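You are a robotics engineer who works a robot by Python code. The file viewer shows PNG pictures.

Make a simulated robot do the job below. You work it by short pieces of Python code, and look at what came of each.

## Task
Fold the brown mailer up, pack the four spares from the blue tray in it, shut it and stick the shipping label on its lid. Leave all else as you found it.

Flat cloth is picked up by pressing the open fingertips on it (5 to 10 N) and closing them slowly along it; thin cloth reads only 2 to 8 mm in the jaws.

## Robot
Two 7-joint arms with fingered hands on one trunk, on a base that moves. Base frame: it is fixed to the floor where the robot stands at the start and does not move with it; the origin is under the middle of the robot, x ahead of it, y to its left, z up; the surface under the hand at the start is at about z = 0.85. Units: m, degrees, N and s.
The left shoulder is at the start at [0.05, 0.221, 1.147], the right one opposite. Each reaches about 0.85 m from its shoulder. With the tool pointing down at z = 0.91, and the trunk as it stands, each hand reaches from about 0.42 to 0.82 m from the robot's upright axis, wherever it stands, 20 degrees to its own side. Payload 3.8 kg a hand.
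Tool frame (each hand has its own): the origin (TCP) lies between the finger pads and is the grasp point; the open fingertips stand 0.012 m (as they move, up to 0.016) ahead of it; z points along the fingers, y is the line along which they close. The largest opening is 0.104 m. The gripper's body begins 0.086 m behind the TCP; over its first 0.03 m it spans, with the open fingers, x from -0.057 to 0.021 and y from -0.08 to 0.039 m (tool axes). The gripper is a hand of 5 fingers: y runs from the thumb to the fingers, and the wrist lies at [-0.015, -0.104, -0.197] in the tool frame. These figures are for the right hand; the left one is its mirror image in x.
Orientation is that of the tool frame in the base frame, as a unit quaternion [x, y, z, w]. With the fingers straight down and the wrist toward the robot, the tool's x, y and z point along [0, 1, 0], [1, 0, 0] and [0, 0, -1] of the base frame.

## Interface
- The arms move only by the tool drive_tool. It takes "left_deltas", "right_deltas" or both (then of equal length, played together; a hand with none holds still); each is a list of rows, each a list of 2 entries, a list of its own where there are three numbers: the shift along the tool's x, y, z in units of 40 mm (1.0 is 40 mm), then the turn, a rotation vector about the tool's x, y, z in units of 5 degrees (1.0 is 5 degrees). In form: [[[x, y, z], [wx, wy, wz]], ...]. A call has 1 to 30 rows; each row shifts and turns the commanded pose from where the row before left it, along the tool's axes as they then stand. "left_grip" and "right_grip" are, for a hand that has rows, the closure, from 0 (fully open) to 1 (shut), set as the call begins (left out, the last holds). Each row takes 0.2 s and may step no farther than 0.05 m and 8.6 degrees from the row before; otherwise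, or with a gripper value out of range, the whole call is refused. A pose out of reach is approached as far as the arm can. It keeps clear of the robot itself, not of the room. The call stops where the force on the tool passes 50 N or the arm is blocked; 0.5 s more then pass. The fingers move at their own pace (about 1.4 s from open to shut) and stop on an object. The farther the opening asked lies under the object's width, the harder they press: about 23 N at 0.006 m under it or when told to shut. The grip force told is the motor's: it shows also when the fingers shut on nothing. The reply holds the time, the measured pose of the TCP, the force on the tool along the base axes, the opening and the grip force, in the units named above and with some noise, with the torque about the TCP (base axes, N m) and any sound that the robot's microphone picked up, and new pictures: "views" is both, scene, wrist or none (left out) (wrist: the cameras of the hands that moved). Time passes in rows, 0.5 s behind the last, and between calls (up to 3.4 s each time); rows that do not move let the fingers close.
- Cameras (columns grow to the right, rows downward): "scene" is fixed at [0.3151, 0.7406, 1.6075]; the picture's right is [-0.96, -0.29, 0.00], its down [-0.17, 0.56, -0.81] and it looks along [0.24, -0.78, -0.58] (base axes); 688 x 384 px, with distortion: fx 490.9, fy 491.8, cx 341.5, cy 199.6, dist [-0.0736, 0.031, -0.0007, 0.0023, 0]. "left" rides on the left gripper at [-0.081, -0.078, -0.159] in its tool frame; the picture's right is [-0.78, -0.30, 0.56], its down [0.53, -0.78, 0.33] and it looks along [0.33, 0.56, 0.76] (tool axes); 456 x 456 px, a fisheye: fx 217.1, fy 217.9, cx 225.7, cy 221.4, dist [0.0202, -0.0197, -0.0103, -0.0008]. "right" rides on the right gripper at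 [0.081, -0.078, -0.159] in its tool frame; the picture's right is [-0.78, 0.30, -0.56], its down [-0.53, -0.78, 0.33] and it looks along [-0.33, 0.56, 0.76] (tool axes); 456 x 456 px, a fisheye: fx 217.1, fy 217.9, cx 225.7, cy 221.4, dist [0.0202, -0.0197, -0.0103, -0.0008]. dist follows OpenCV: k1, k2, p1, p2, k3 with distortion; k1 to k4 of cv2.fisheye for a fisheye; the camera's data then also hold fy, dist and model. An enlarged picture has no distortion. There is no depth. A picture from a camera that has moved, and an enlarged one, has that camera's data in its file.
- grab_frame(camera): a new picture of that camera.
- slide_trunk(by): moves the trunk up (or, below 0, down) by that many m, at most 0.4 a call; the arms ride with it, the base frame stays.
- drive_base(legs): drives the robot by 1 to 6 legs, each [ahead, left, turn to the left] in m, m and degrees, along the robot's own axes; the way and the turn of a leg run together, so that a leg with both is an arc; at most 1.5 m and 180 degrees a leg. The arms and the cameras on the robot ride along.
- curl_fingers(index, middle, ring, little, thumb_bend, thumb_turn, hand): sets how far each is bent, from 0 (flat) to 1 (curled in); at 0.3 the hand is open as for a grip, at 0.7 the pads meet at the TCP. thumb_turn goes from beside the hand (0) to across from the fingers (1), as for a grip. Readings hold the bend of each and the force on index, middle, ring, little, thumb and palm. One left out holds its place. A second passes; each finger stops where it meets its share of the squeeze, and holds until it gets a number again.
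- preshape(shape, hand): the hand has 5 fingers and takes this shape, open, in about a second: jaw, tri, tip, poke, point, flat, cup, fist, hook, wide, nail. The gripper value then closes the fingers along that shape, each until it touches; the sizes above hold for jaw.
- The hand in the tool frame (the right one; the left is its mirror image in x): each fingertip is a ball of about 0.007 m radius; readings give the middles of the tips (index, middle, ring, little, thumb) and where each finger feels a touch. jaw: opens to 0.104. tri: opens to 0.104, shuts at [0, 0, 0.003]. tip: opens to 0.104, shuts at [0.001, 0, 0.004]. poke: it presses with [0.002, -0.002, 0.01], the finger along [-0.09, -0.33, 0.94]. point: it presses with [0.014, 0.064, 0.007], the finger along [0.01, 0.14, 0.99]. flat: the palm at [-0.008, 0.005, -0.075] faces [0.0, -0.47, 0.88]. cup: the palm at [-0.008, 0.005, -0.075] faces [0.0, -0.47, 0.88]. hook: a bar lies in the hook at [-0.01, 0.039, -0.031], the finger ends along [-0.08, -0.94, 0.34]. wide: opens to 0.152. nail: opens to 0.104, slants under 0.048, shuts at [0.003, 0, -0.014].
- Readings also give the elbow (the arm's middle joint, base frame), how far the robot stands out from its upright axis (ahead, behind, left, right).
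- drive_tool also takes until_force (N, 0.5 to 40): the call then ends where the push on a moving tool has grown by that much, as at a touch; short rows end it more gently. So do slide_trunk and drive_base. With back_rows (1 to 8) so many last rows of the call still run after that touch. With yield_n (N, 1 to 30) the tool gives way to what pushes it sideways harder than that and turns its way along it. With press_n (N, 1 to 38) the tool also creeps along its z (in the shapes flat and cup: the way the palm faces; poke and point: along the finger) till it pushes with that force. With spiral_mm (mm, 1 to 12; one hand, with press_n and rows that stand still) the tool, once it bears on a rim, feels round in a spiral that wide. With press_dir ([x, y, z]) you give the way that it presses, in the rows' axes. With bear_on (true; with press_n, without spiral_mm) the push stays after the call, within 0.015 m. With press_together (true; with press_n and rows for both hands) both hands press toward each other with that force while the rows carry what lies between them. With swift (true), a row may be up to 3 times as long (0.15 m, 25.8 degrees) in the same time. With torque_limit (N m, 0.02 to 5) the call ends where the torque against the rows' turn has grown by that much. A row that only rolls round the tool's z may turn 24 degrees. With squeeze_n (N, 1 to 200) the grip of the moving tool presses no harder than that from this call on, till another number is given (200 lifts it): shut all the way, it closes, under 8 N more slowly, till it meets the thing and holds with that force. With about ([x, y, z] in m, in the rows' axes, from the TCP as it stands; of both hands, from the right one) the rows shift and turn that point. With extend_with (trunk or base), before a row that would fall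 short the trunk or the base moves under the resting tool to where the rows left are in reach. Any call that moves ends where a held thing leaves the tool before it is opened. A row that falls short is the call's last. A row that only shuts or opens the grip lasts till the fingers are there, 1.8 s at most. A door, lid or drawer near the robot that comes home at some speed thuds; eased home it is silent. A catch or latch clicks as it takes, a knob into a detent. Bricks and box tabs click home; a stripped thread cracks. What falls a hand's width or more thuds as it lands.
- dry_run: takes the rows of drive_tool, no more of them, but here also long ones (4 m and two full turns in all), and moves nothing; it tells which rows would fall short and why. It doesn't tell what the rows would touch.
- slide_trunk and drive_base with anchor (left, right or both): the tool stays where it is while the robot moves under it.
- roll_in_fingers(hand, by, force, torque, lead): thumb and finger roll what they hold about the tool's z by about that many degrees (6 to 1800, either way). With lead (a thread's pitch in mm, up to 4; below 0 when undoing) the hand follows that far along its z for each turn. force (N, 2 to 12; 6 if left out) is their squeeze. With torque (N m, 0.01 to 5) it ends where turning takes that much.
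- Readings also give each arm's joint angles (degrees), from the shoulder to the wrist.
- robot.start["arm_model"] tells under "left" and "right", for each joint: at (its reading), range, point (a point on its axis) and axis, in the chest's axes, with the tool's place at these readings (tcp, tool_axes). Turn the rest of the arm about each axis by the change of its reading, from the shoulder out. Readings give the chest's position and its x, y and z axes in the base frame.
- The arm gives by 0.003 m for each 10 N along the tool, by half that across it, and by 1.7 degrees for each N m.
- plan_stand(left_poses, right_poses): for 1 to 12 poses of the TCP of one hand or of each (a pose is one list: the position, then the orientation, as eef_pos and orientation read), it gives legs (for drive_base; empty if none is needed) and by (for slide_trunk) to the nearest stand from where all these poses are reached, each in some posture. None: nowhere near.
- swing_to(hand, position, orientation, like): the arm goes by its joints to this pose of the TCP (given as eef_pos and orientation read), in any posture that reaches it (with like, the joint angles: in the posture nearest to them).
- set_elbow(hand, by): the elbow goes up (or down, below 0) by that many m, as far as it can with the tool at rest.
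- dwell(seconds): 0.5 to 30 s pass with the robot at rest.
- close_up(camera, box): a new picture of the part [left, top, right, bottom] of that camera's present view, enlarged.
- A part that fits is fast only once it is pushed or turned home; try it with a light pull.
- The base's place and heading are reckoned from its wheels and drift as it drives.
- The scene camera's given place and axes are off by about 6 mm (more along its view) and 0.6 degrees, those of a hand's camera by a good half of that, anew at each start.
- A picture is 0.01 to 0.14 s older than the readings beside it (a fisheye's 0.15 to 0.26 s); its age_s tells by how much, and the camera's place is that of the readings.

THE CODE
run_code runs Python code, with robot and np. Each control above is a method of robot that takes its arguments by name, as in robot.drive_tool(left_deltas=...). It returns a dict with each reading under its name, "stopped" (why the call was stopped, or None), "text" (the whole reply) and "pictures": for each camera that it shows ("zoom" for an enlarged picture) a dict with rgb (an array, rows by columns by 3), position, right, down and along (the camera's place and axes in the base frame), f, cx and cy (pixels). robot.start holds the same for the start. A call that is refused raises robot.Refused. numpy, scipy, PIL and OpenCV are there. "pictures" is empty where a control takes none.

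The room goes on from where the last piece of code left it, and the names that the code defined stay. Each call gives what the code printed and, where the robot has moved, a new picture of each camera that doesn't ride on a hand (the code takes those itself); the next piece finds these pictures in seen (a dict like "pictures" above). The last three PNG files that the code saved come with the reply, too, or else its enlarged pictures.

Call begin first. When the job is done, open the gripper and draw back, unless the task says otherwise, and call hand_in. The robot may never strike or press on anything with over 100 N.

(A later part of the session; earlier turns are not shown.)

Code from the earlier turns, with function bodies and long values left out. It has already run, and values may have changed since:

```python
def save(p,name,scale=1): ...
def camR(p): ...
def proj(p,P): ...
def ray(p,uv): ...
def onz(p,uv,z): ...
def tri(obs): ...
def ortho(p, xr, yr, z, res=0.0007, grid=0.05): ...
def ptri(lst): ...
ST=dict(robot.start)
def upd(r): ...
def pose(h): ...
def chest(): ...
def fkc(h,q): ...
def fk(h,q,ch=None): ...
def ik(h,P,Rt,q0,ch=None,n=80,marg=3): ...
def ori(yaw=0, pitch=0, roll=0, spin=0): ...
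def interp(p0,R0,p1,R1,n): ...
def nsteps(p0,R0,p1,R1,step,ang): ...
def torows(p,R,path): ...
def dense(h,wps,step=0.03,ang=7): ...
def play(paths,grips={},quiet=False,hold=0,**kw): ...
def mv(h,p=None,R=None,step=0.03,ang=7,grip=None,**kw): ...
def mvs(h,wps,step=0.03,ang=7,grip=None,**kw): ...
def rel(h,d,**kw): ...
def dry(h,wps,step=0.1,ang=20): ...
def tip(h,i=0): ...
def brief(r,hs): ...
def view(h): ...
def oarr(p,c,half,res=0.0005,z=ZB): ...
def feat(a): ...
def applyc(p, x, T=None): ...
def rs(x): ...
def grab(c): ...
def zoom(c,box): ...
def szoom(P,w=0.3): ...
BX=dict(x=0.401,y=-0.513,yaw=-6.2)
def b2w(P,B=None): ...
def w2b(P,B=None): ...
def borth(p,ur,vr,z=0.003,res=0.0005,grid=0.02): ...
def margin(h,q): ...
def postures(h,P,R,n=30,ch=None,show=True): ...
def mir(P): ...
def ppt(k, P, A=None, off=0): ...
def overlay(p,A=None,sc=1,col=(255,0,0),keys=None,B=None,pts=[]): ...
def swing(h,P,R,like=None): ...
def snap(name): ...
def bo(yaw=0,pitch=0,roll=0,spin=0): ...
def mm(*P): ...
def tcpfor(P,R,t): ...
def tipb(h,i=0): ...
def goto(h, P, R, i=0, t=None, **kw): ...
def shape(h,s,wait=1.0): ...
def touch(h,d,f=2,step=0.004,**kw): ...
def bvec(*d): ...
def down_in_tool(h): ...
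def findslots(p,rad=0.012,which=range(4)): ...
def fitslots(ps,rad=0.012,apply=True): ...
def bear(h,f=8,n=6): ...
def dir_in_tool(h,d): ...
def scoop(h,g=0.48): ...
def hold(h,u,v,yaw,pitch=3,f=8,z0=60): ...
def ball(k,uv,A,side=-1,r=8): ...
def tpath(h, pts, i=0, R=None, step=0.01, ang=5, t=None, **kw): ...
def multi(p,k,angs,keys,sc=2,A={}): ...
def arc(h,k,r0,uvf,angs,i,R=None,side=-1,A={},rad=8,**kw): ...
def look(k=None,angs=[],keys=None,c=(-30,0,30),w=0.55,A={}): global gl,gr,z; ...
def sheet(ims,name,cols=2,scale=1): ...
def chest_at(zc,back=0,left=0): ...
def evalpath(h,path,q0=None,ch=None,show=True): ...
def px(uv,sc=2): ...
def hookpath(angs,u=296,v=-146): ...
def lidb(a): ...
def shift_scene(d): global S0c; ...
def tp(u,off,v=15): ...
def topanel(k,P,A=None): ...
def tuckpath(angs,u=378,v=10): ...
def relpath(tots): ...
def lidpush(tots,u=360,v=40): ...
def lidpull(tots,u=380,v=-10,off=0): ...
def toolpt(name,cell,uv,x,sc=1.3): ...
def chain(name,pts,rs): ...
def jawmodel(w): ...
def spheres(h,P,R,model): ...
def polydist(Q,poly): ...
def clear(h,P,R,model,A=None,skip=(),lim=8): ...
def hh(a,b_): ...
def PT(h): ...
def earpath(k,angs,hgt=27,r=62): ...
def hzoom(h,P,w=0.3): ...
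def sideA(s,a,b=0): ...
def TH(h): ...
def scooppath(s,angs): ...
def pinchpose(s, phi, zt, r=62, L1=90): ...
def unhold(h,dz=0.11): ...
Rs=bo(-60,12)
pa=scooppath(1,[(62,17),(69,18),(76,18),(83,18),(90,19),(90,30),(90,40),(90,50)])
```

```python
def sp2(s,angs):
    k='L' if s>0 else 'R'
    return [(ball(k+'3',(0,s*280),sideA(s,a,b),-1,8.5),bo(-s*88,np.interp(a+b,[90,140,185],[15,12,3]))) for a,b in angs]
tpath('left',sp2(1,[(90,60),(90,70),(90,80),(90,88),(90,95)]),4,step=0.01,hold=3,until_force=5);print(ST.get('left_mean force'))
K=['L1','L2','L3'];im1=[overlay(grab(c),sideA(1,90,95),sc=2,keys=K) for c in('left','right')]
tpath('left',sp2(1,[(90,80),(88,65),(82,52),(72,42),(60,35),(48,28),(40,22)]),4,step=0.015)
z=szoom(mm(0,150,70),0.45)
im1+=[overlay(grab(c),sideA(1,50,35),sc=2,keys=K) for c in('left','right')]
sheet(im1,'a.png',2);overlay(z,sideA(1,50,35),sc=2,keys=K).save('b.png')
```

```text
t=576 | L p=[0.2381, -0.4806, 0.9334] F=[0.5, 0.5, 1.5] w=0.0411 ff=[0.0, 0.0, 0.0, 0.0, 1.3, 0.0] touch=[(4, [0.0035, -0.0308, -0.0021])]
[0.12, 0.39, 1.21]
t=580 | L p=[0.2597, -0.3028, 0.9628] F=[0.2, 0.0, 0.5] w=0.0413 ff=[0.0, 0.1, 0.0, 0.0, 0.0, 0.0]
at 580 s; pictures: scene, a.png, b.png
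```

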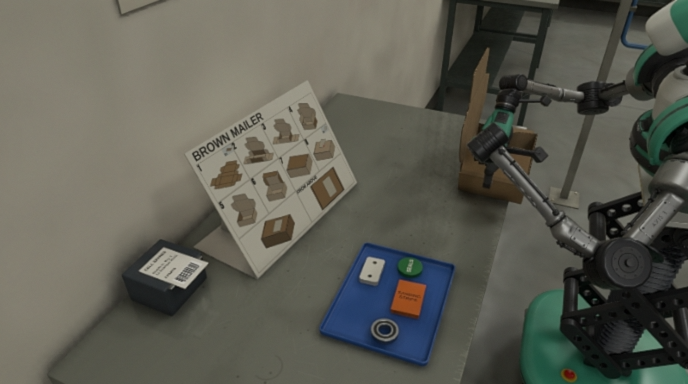

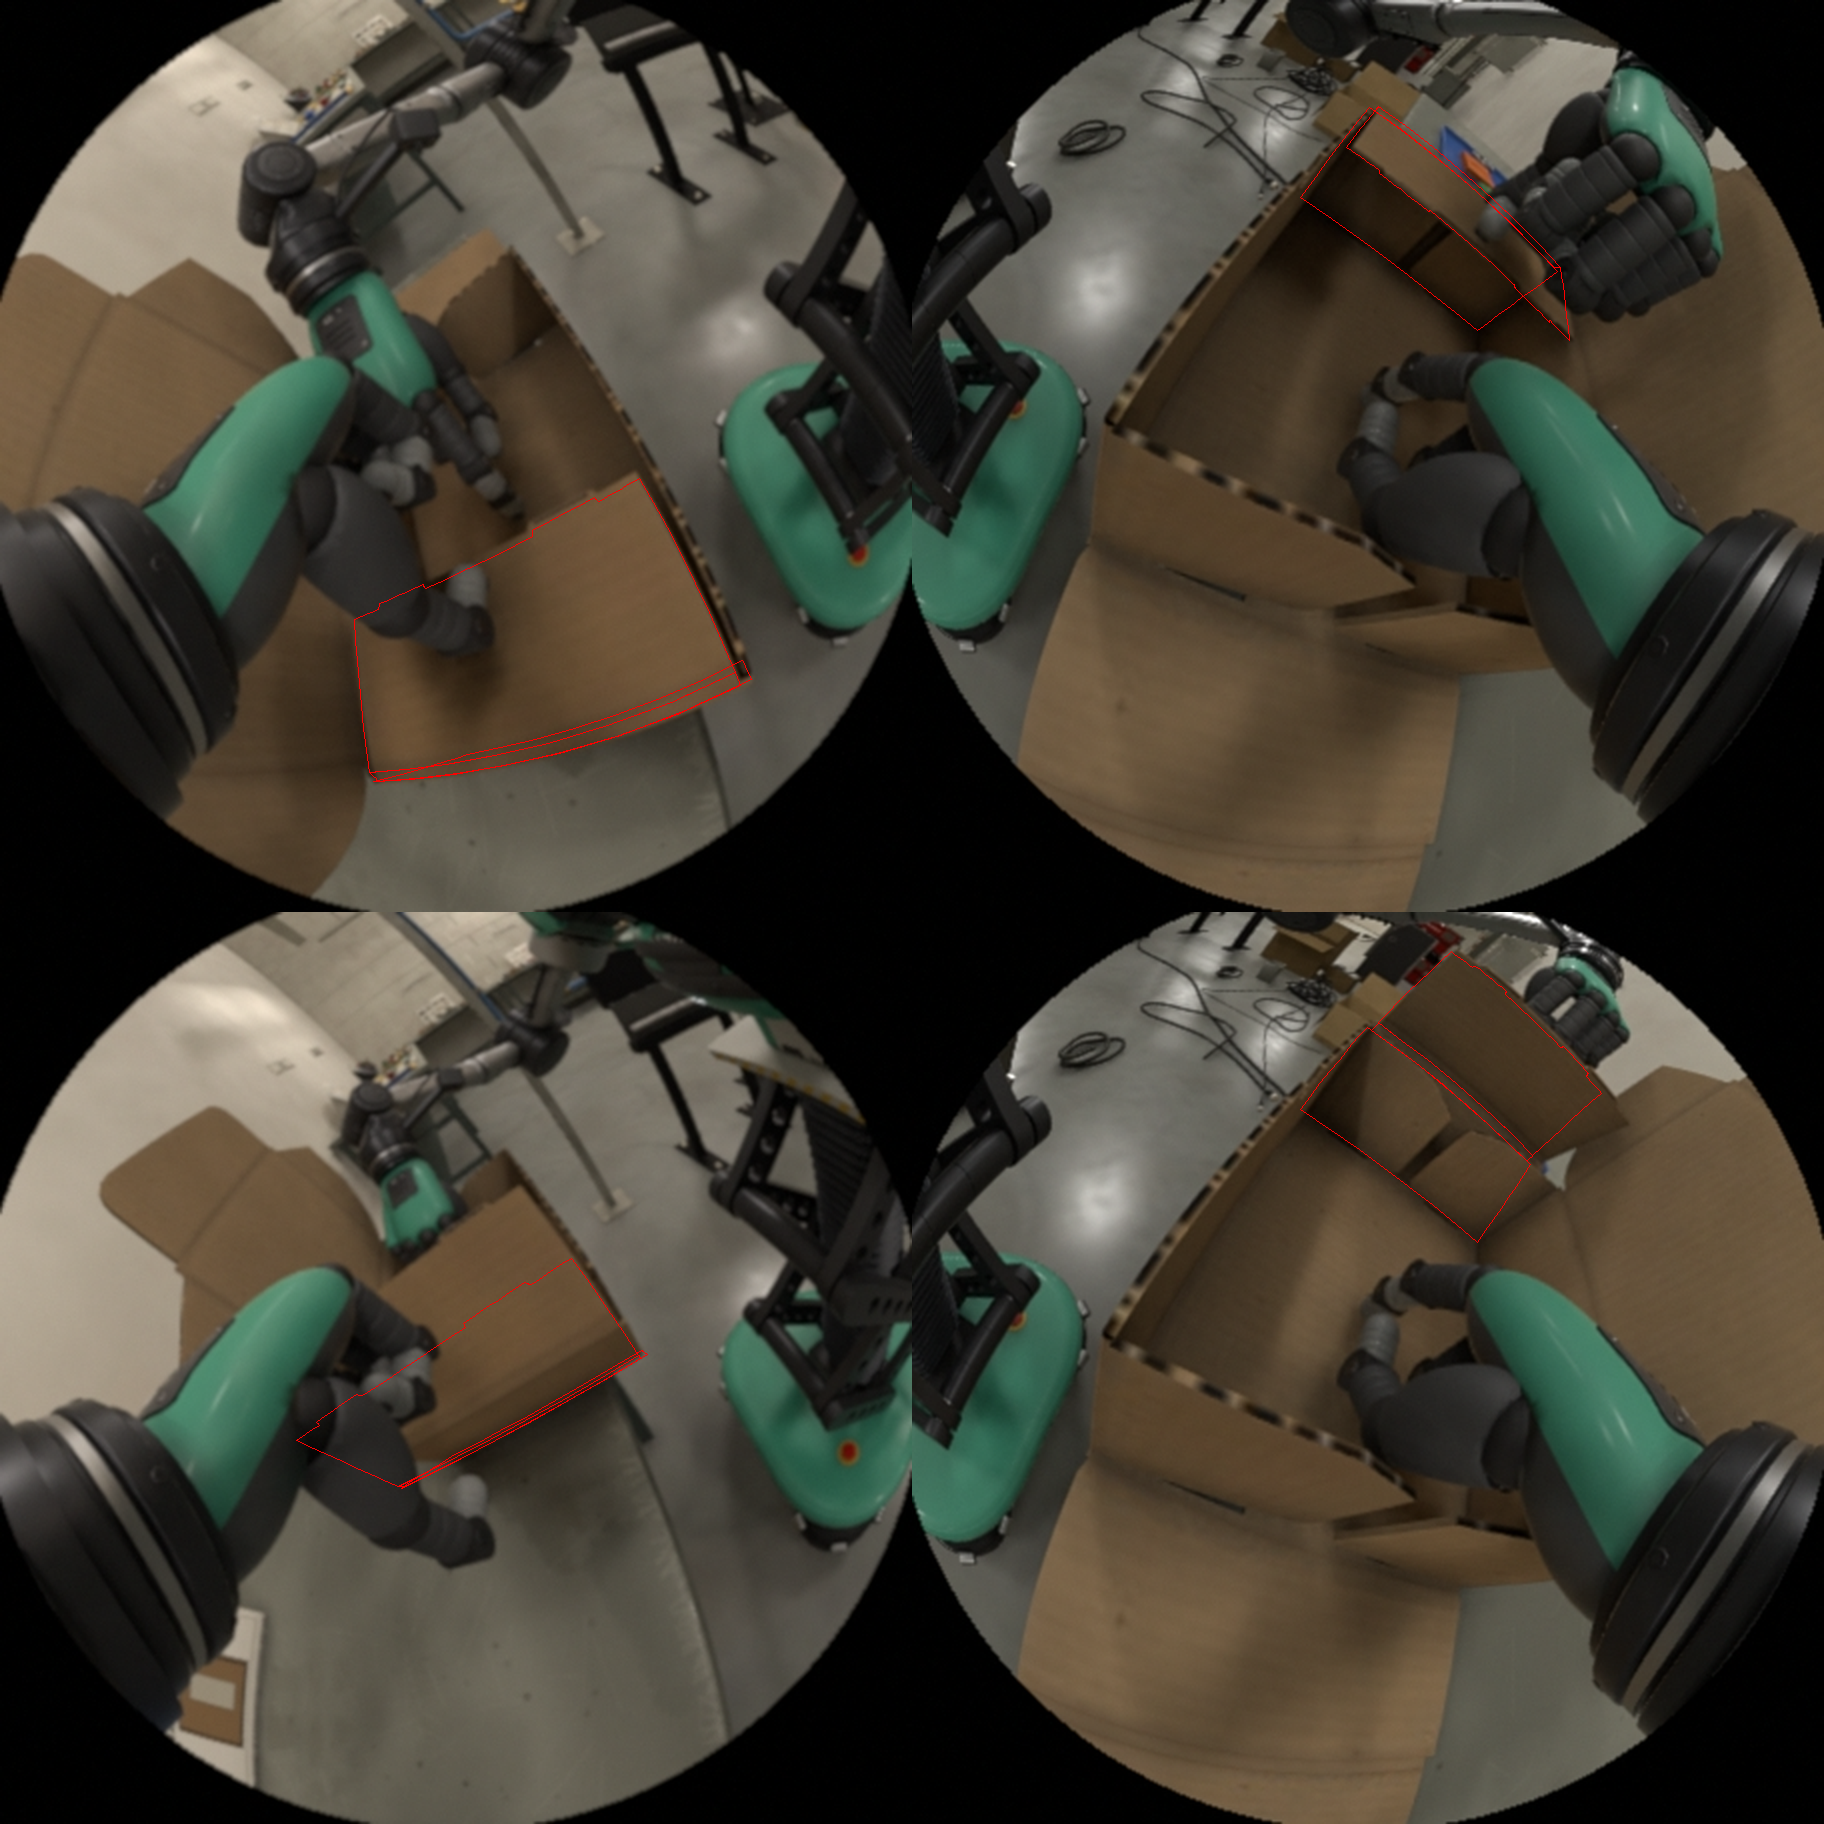

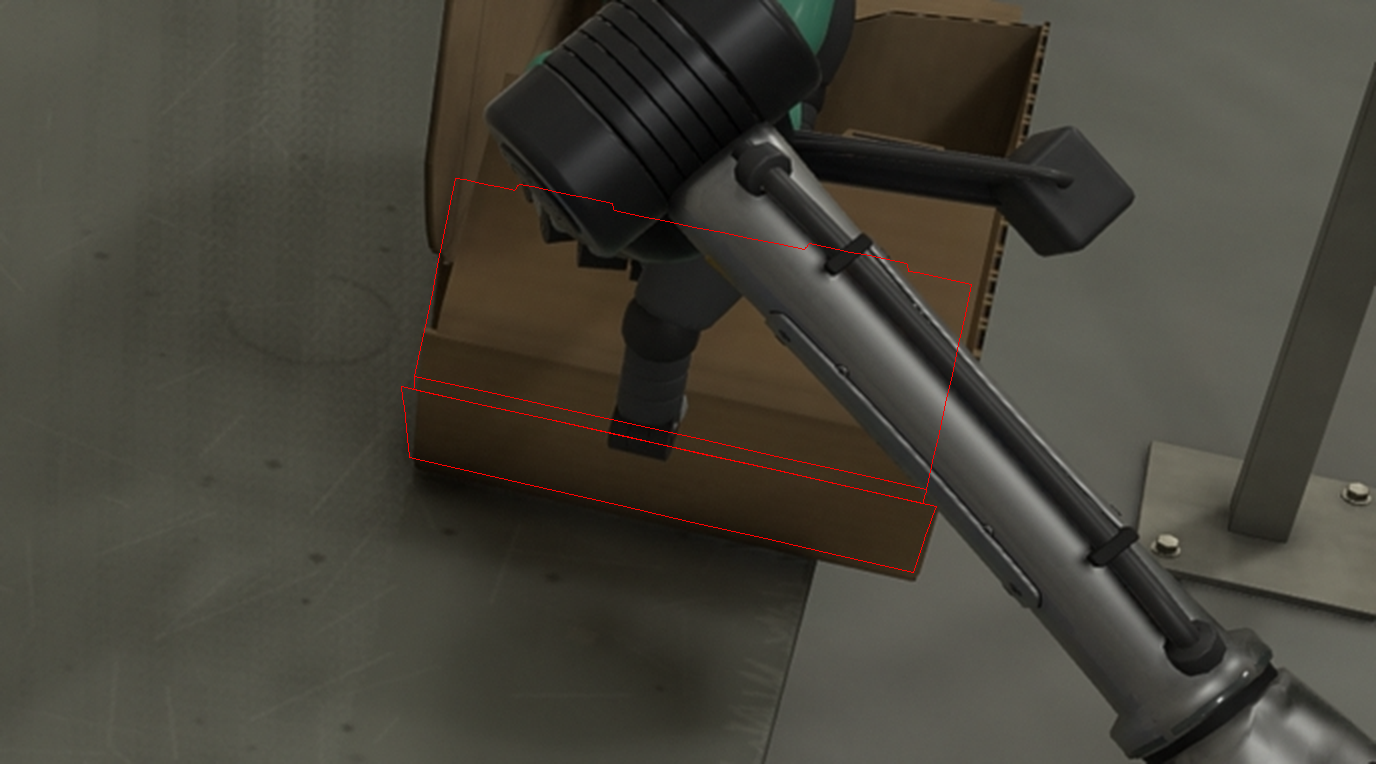

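```python
rel('left',bvec(0,45,10),quiet=True);shape('left','jaw',0.5)
def pinch(s,L1,phi,zt,r=62,**kw):
    h='left' if s>0 else 'right';T,R,w,pt,A=pinchpose(s,phi,zt,r,L1)
    res=play({h:dense(h,[(T,R)],0.004,3.5)},{h:float(np.clip(1-w/104,0,1))},hold=1,quiet=True,**kw)
    print(L1,phi,'w cmd %.0f'%w,'got',ST[h+'_grip_width'],'pitch %.0f'%pt,ST[h+'_force'],ST[h+'_finger forces'],[l for l in res['text'].split('\n') if 'sound' in l or 'click' in l or 'hear' in l]);return res
T,R,w,pt,A=pinchpose(1,50,45,62,60);print(w,pt,clear('left',T,R,jawmodel(w),sideA(1,65,50)))
mv('left',T+R.apply([0,0,-0.035]),R,grip=1-w/104,squeeze_n=15);print(ST['left_joint angles'])
for L1,phi,zt in((62,50,45),(76,57,45),(90,68,45),(90,82,43),(90,96,42),(90,110,40)):
    r=pinch(1,L1,phi,zt)
    if r['stopped']:break
look(A=sideA(1,90,110),c=(0,100,60),w=0.4,keys=K)
```

```text
89.17788202638464 88.32703312160287 ['L1-thumbE 4', 'table-flangeE -58']
t=585 | L p=[0.2472, -0.2977, 0.9568] F=[0.1, 0.4, 0.5] w=0.0912 ff=[0.0, 0.0, 0.0, 0.1, 0.1, 0.0] || the left wrist leant on something, up to 58 N / hardest press of base, trunk or arm so far: 56 N / stops so far: 1 / stopped in row 11 (left hand): the arm was blocked (hand on something outside); the commanded pose is now the measured one
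[19.3, 22.6, 9.7, 82.5, 139.4, -98.6, -79.6]
t=588 | L p=[0.2482, -0.3068, 0.9716] F=[0.3, 0.8, -0.4] w=0.0912 ff=[0.1, 0.0, 0.0, 0.0, 0.0, 0.0] || the left wrist leant on something, up to 58 N / hardest press of base, trunk or arm so far: 57 N / stops so far: 2 / stopped in row 6 (left hand): the arm was blocked (hand on something outside); the commanded pose is now the measured one
62 50 w cmd 89 got 0.0912 pitch 86 [0.3, 0.8, -0.4] [0.1, 0.0, 0.0, 0.0, 0.0, 0.0] []
at 588 s; hardest press of base, trunk or arm so far: 57 N; pictures: scene, a.png, b.png
```

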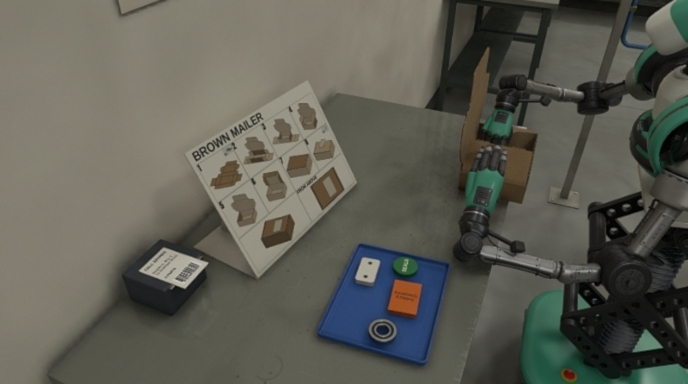

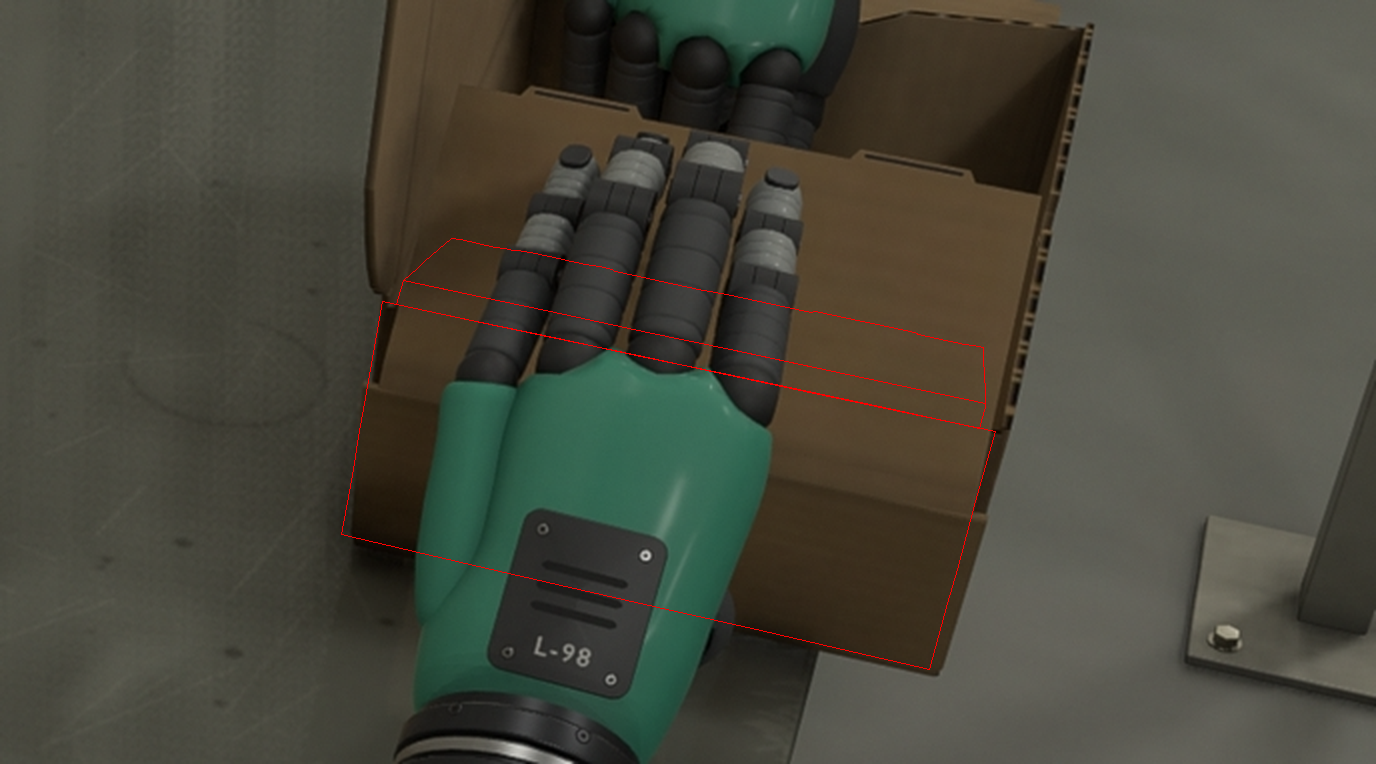

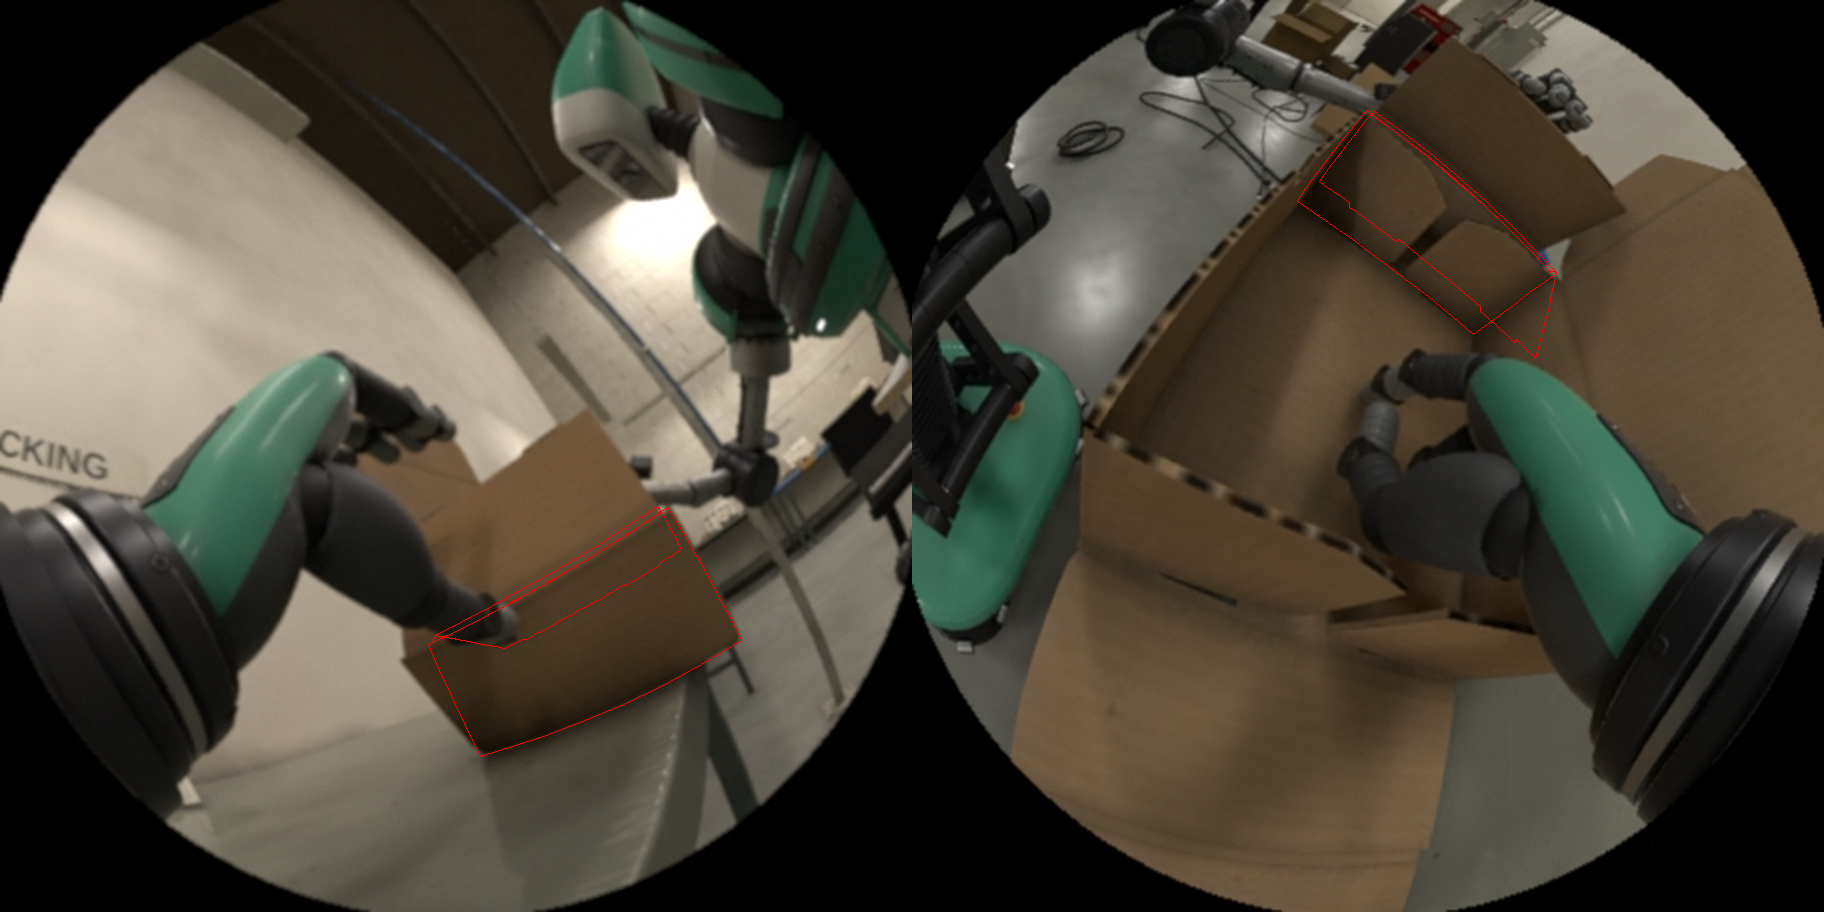

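```python
import inspect
p,R=pose('left');print(w2b(p)*1000)
rel('left',[0,0,0.08],step=0.015)
print(clear('left',*pose('left'),jawmodel(91),sideA(1,65,50),lim=30))
P=mm(-12,185,190);R=bo(-90,42)
print(clear('left',P,R,jawmodel(91),sideA(1,65,50),lim=30))
```

```text
[ -7.4116 189.9579 121.6   ]
t=590 | L p=[0.2495, -0.3083, 1.0532] F=[0.6, -0.2, 0.5] w=0.0912 ff=[0.1, 0.0, 0.1, 0.0, 0.1, 0.0] || hardest press of base, trunk or arm so far: 57 N / stops so far: 2
[]
[]
at 590 s; hardest press of base, trunk or arm so far: 57 N; pictures: scene
```

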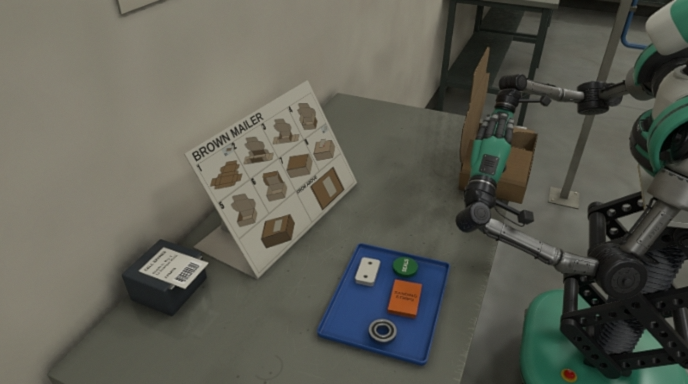

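```python
mv('left',mm(-12,190,200),bo(-90,42),step=0.02,ang=5)
print(tipb('right'),ST['right_force'])
bear('right',12)
print(tipb('right'),ST['right_force'])
A=sideA(1,65,50)
look(None,keys=['base','F','B','L1','L2','L3','FL','BL','WL','lid'],c=(0,60,50),w=0.5,A=A)
```

```text
t=592 | L p=[0.2417, -0.3032, 1.0485] F=[-0.6, 0.3, 0.5] w=0.0912 ff=[0.0, 0.1, 0.0, 0.1, 0.1, 0.0] || hardest press of base, trunk or arm so far: 57 N / stops so far: 2
[ 3.3 -7.6  7.7] [0.4, 0.2, 2.7]
t=594 | R p=[0.2402, -0.5685, 0.85] F=[-0.2, -2.7, 11.5] w=0.0001 ff=[11.0, 0.0, 0.0, 0.0, 0.0, 0.1] touch=[(0, [0.0158, 0.0647, 0.0047])] || hardest press of base, trunk or arm so far: 57 N / stops so far: 2
[ 4.1 -6.4  8.4] [-0.2, -2.7, 11.5]
at 593 s; hardest press of base, trunk or arm so far: 57 N; pictures: scene, a.png, b.png
```

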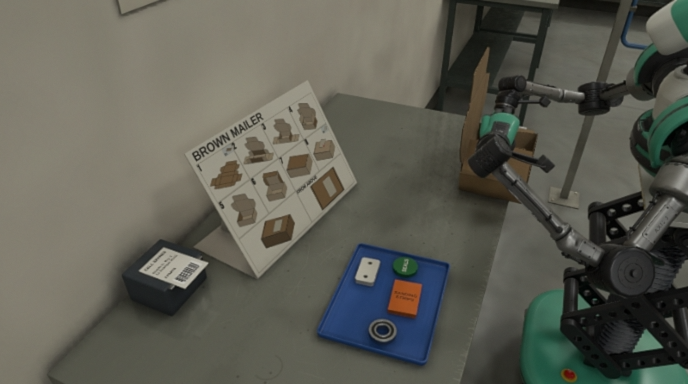

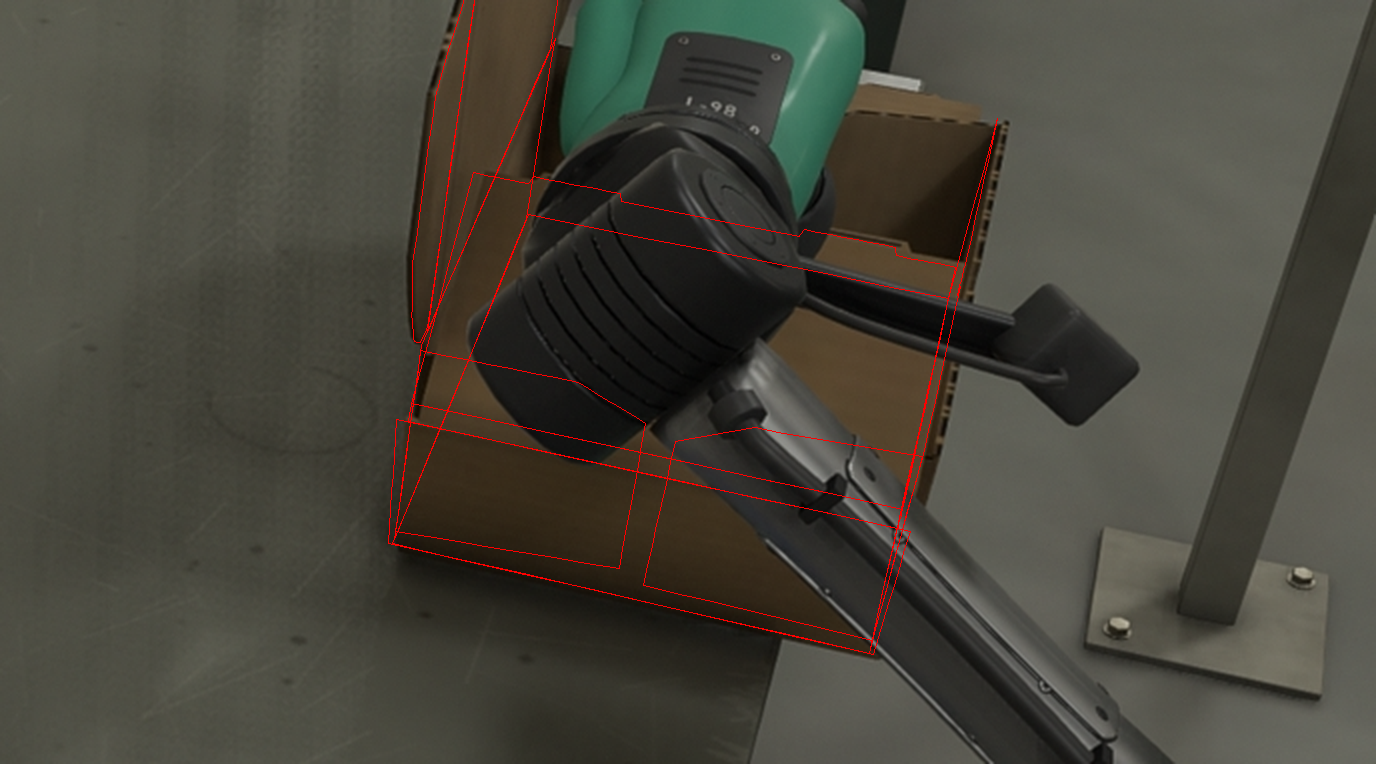

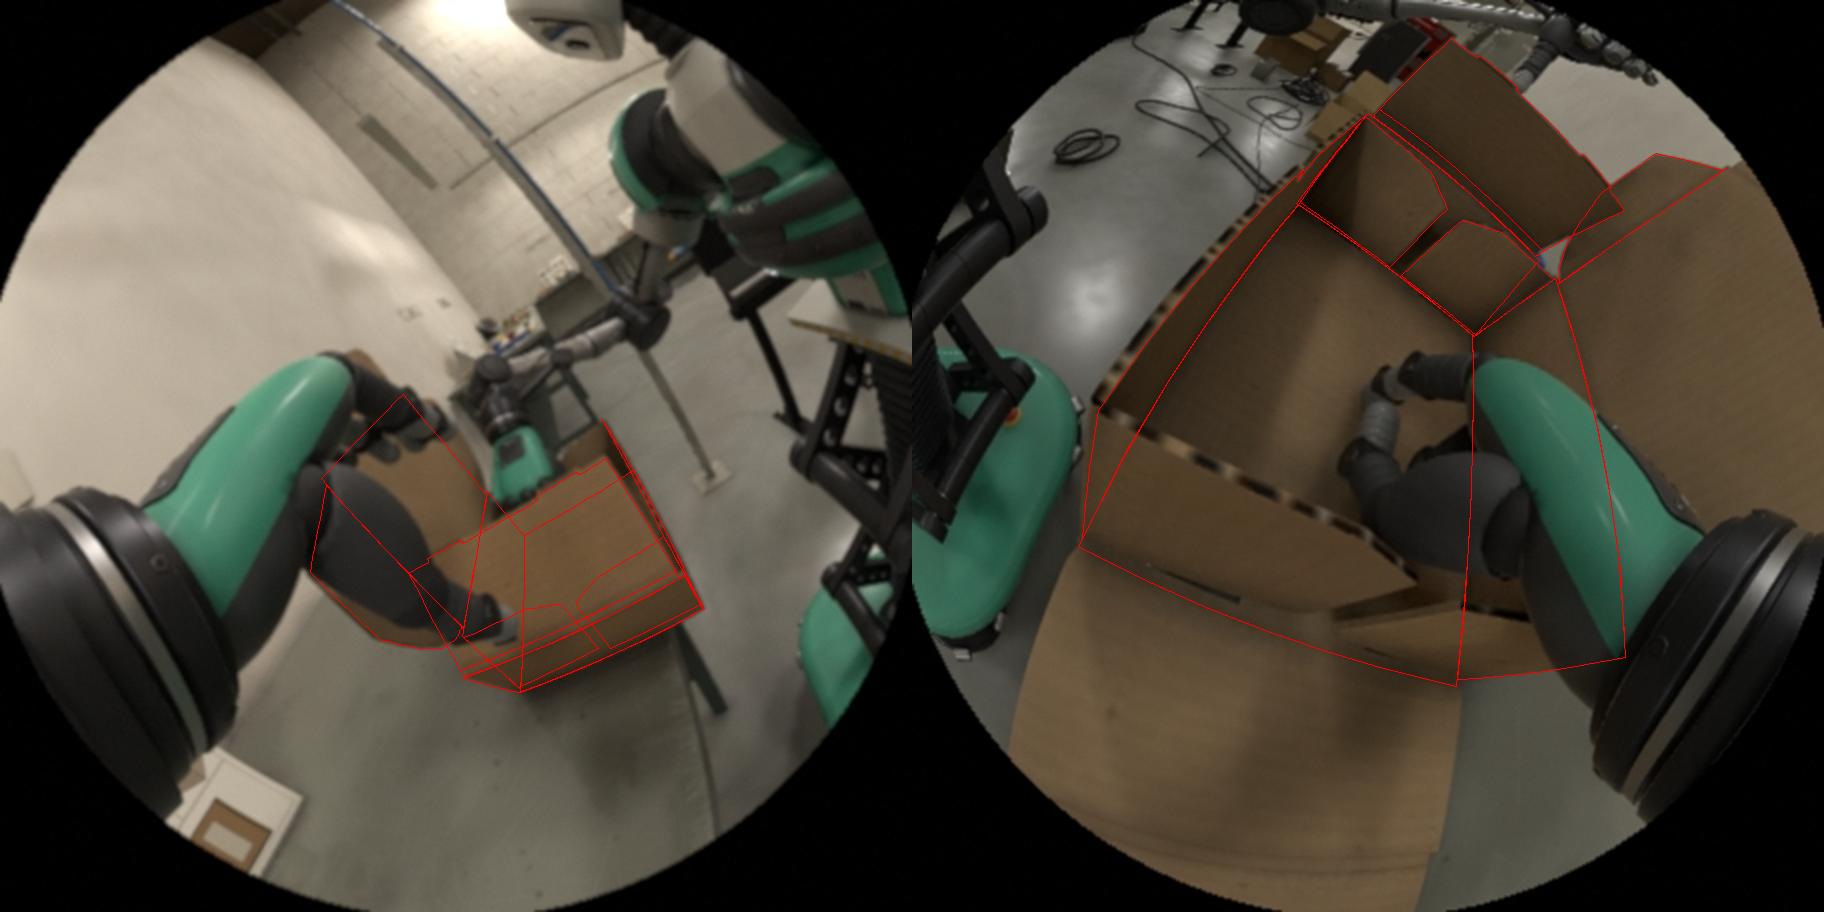

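```python
def fpose(s,L1,phi,w=104,pitch=42,r=62,gap=0):
    # jaw pose with the fingertips on the inner panel, fixed pitch
    k='L' if s>0 else 'R';A=sideA(s,L1,phi);R=bo(-s*90,pitch)
    f=b2w(ppt(k+'3',(-12,s*(213+r)),A,-8.5-gap))
    return f-R.apply([0,(w/2+7)/1000,0.003]),R,A
def lowest(h,P,R,model):
    n,X,rad=spheres(h,P,R,model);d=X[:,2]-rad;big=[i for i,a in enumerate(n) if a[:4] in('flan','cam0','cam1','camE','palm')]
    return d.min().round(),d[big].min().round()
path=[]
for L1,phi,gap in [(65,50,25),(65,50,0),(75,50,0),(85,52,0),(90,58,0),(90,66,0),(90,75,0)]:
    T,R,A=fpose(1,L1,phi,gap=gap);path.append((T,R))
    print(L1,phi,(w2b(T)*1000).round(),lowest('left',T,R,jawmodel(104)),clear('left',T,R,jawmodel(104),A))
for phi,zt,r in [(75,45,62),(90,42,62),(110,40,62),(130,38,62),(150,34,60),(165,30,56),(180,28,56)]:
    T,R,w,pt,A=pinchpose(1,phi,zt,r);path.append((T,R))
    print(phi,'w %.0f pitch %.0f'%(w,pt),(w2b(T)*1000).round(),lowest('left',T,R,jawmodel(max(w,0))),clear('left',T,R,jawmodel(max(w,0)),A))
o=evalpath('left',path)
```

```text
65 50 [-12. 209. 115.] (np.float64(65.0), np.float64(144.0)) []
65 50 [-12. 186. 104.] (np.float64(54.0), np.float64(133.0)) ['L3-idxE -0']
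75 50 [-12. 162. 105.] (np.float64(55.0), np.float64(134.0)) ['L3-idxE -0']
85 52 [-12. 136. 100.] (np.float64(50.0), np.float64(129.0)) ['L3-idxE -0']
90 58 [-12. 119.  91.] (np.float64(41.0), np.float64(120.0)) ['L3-idxE -0']
90 66 [-12. 114.  84.] (np.float64(34.0), np.float64(113.0)) ['L3-idxE -0']
90 75 [-12. 109.  75.] (np.float64(25.0), np.float64(104.0)) ['L3-idxE -0']
75 w 82 pitch 42 [-12. 100.  82.] (np.float64(38.0), np.float64(109.0)) ['FL-thumbE 4', 'L1-thumbE 0', 'L3-idxE -0']
90 w 78 pitch 34 [-12.  97.  72.] (np.float64(36.0), np.float64(120.0)) ['FL-thumbE 4', 'L1-thumbE -0', 'L3-idxE 0']
110 w 68 pitch 22 [-12.  97.  60.] (np.float64(33.0), np.float64(132.0)) ['FL-thumbE 4', 'L1-thumbE -0', 'L3-idxE 0']
130 w 55 pitch 10 [-12. 100.  49.] (np.float64(31.0), np.float64(126.0)) ['FL-thumbE 4', 'L1-thumbE 0', 'L3-idxE -0']
150 w 39 pitch 1 [-12. 107.  39.] (np.float64(27.0), np.float64(114.0)) ['FL-thumbE 4', 'L1-thumbE -0', 'L3-midE 0']
165 w 25 pitch -1 [-12. 114.  34.] (np.float64(24.0), np.float64(109.0)) ['FL-thumbE 4', 'L1-thumbE -0', 'L3-midE 0']
180 w 11 pitch -8 [-12. 121.  31.] (np.float64(19.0), np.float64(102.0)) ['FL-idxE 3', 'BL-ringE 0', 'L1-thumbE -0', 'L3-midE -0']
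  maxerr 0.000 minmargin 21 first [ 23.  41.   5.  98. 121. -93. -66.] last [ 46.  41. -34. 113.  79. -94. -40.] err
at 593 s; hardest press of base, trunk or arm so far: 57 N; pictures: none, as the robot has not moved
```

```python
def gate(h,path,model,minlow=8,minbig=25):
    for P,R in path:
        a,b=lowest(h,P,R,model)
        if a<minlow or b<minbig: raise Exception('too low %s %s at %s'%(a,b,(w2b(P)*1000).round()))
pa=dense('left',path[:1],0.015,5);gate('left',pa,jawmodel(104))
play({'left':pa},{'left':0.0})
pa=dense('left',path[1:7],0.005,3);gate('left',pa,jawmodel(104))
r=play({'left':pa},{'left':0.0},until_force=10)
print(tipb('left',0),tipb('left',4),ST['right_force'])
look(None,keys=['base','F','B','L1','L2','L3','FL','BL'],c=(0,60,50),w=0.5,A=sideA(1,90,75))
```

```text
t=595 | L p=[0.2436, -0.2891, 0.9638] F=[0.4, 0.1, -0.4] w=0.0986 ff=[0.1, 0.1, 0.0, 0.0, 0.0, 0.1] || hardest press of base, trunk or arm so far: 57 N / stops so far: 2
t=601 | L p=[0.2367, -0.385, 0.9275] F=[-0.7, 0.0, 0.3] w=0.0984 ff=[0.2, 0.7, 0.1, 0.0, 0.0, 0.0] touch=[(1, [0.0107, 0.0575, 0.0093])] || hardest press of base, trunk or arm so far: 57 N / stops so far: 2
[-16.7  66.4 113.4] [-11.2 154.1  36.3] [0.7, 0.9, 12.3]
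at 601 s; hardest press of base, trunk or arm so far: 57 N; pictures: scene, a.png, b.png
```

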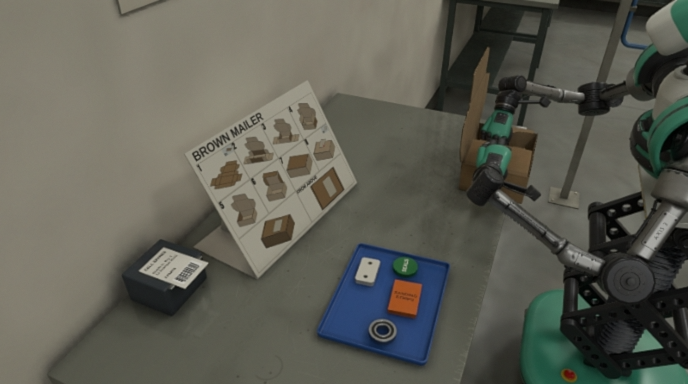

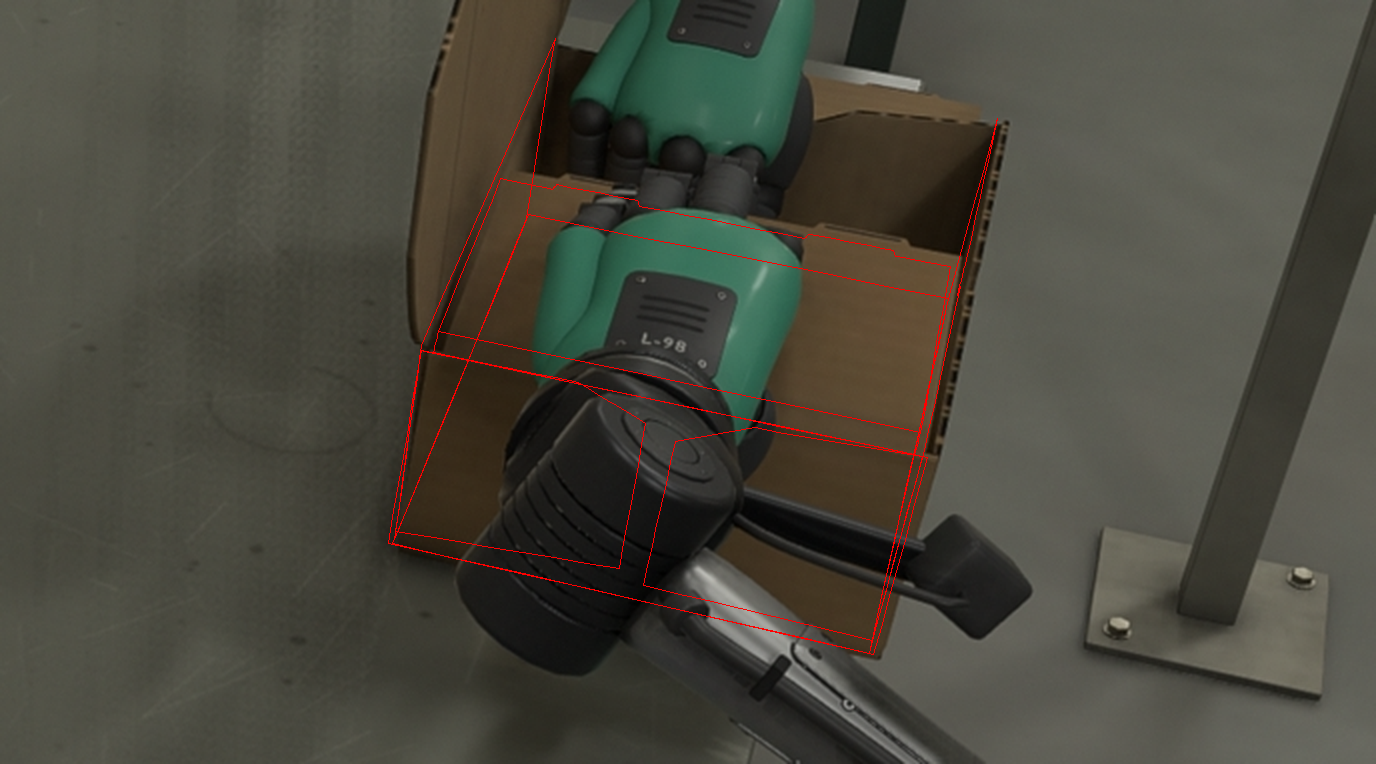

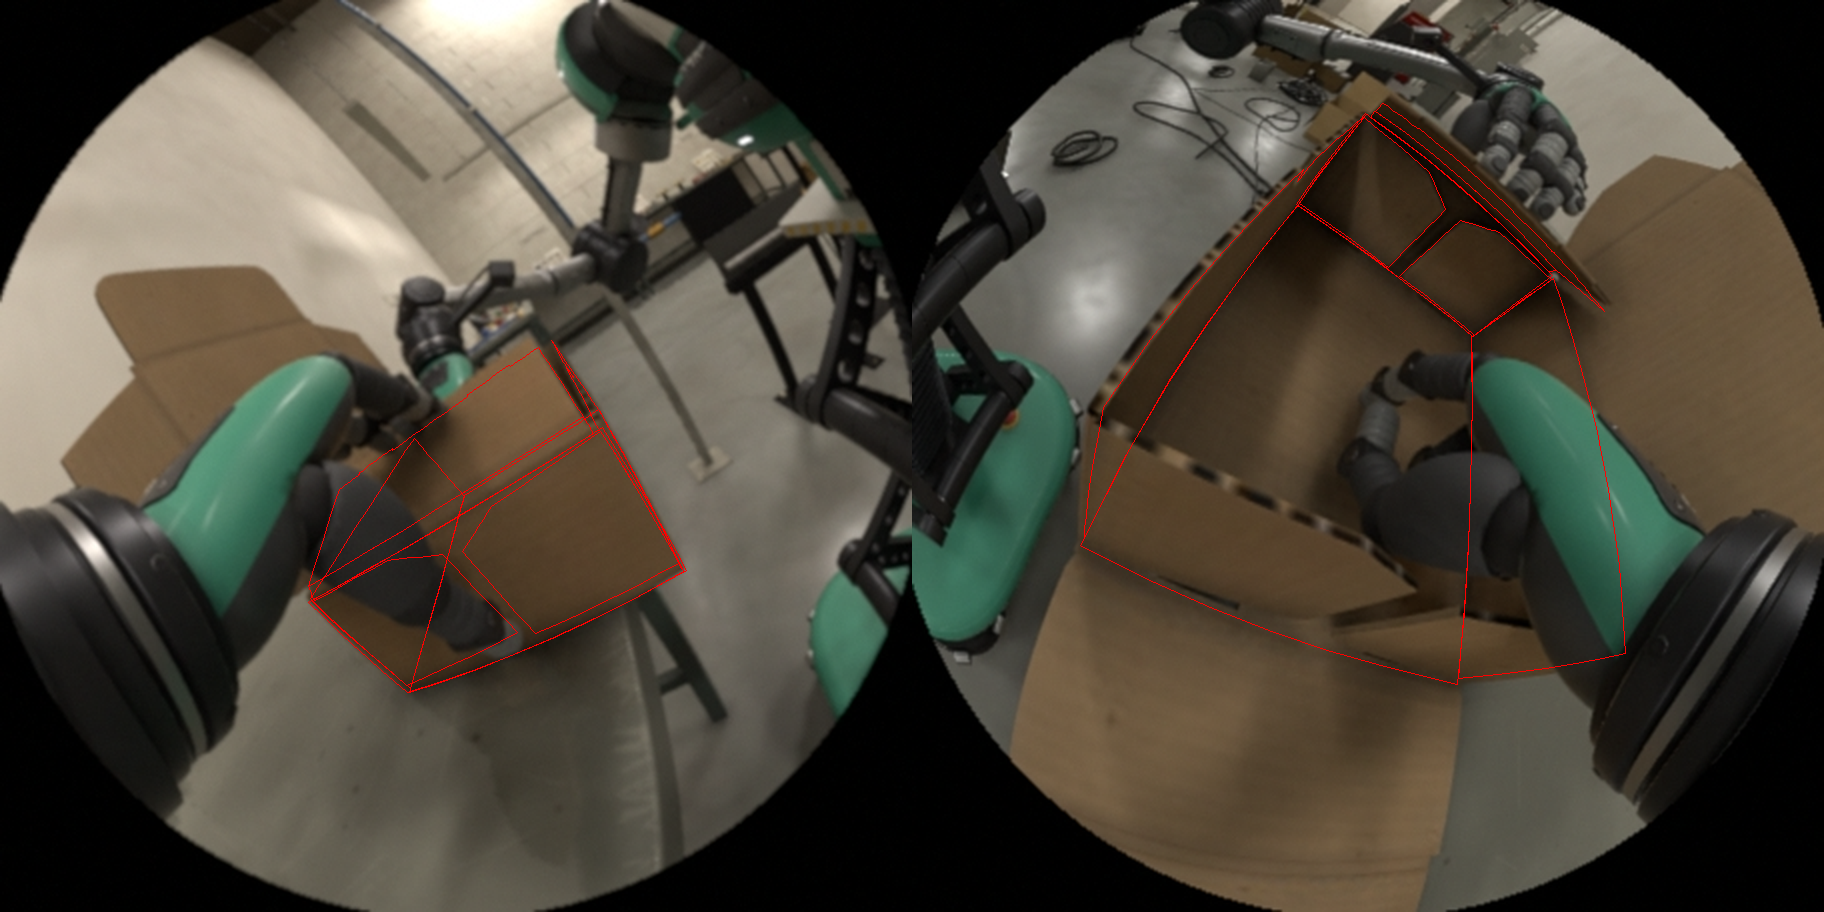

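```python
def pinchg(s,phi,zt,r=62,dw=0,pmin=-3,**kw):
    h='left' if s>0 else 'right';T,R,w,pt,A=pinchpose(s,phi,zt,r,90)
    assert pt<50
    pa=dense(h,[(T,R)],0.004,3.5);gate(h,pa,jawmodel(max(w,0)))
    res=play({h:pa},{h:float(np.clip(1-(w+dw)/104,0,1))},hold=1,quiet=True,**kw)
    o='right' if s>0 else 'left'
    print(phi,'w cmd %.0f'%w,'got',ST[h+'_grip_width'],'pitch %.0f'%pt,ST[h+'_force'],ST[h+'_finger forces'],'other',ST[o+'_force'],tipb(h,1),tipb(h,4),[l for l in res['text'].split('\n') if 'sound' in l or 'click' in l or 'hear' in l]);return res
for phi,zt in [(75,45),(85,43),(95,42),(105,40),(115,39),(130,38)]:
    r=pinchg(1,phi,zt)
    if r['stopped'] or np.linalg.norm(ST['left_force'])>10:break
look(None,keys=['base','F','B','L1','L2','L3','FL','BL'],c=(0,60,50),w=0.5,A=sideA(1,90,phi))
```

```text
75 w cmd 82 got 0.0805 pitch 42 [-0.3, -0.1, 1.0] [0.5, 0.3, 0.0, 0.0, 0.1, 0.0] other [-0.4, 0.0, 12.7] [ -2.2  60.5 112.1] [-12.2 131.5  47.4] []
85 w cmd 80 got 0.0779 pitch 37 [-0.3, -1.0, 1.6] [0.4, 1.0, 0.0, 0.0, 0.0, 0.0] other [-0.5, -0.5, 11.9] [ -0.6  59.8 100. ] [-12.2 135.8  43.4] []
95 w cmd 75 got 0.0765 pitch 31 [0.2, -0.5, 1.3] [0.6, 0.8, 0.0, 0.0, 0.0, 0.0] other [-0.7, 1.2, 10.8] [ 0.7 55.1 89.1] [-10.4 133.7  43.8] []
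105 w cmd 71 got 0.0625 pitch 26 [1.1, 1.8, 1.8] [0.7, 1.1, 0.2, 0.0, 3.1, 0.1] other [0.0, 0.4, 11.8] [-2.3 62.  74.7] [-12.3 130.6  43.3] []
115 w cmd 65 got 0.0642 pitch 20 [-0.4, 0.3, 1.1] [0.7, 0.4, 0.1, 0.0, 0.2, 0.0] other [1.0, -0.2, 12.7] [-2.3 57.  67.9] [-12.4 132.3  41. ] []
130 w cmd 55 got 0.0516 pitch 10 [-1.0, 1.9, 1.7] [1.2, 0.4, 0.6, 0.0, 3.8, 0.0] other [0.4, 0.4, 11.0] [ 1.5 65.8 52.3] [-10.  131.8  42. ] []
at 608 s; hardest press of base, trunk or arm so far: 57 N; pictures: scene, a.png, b.png
```

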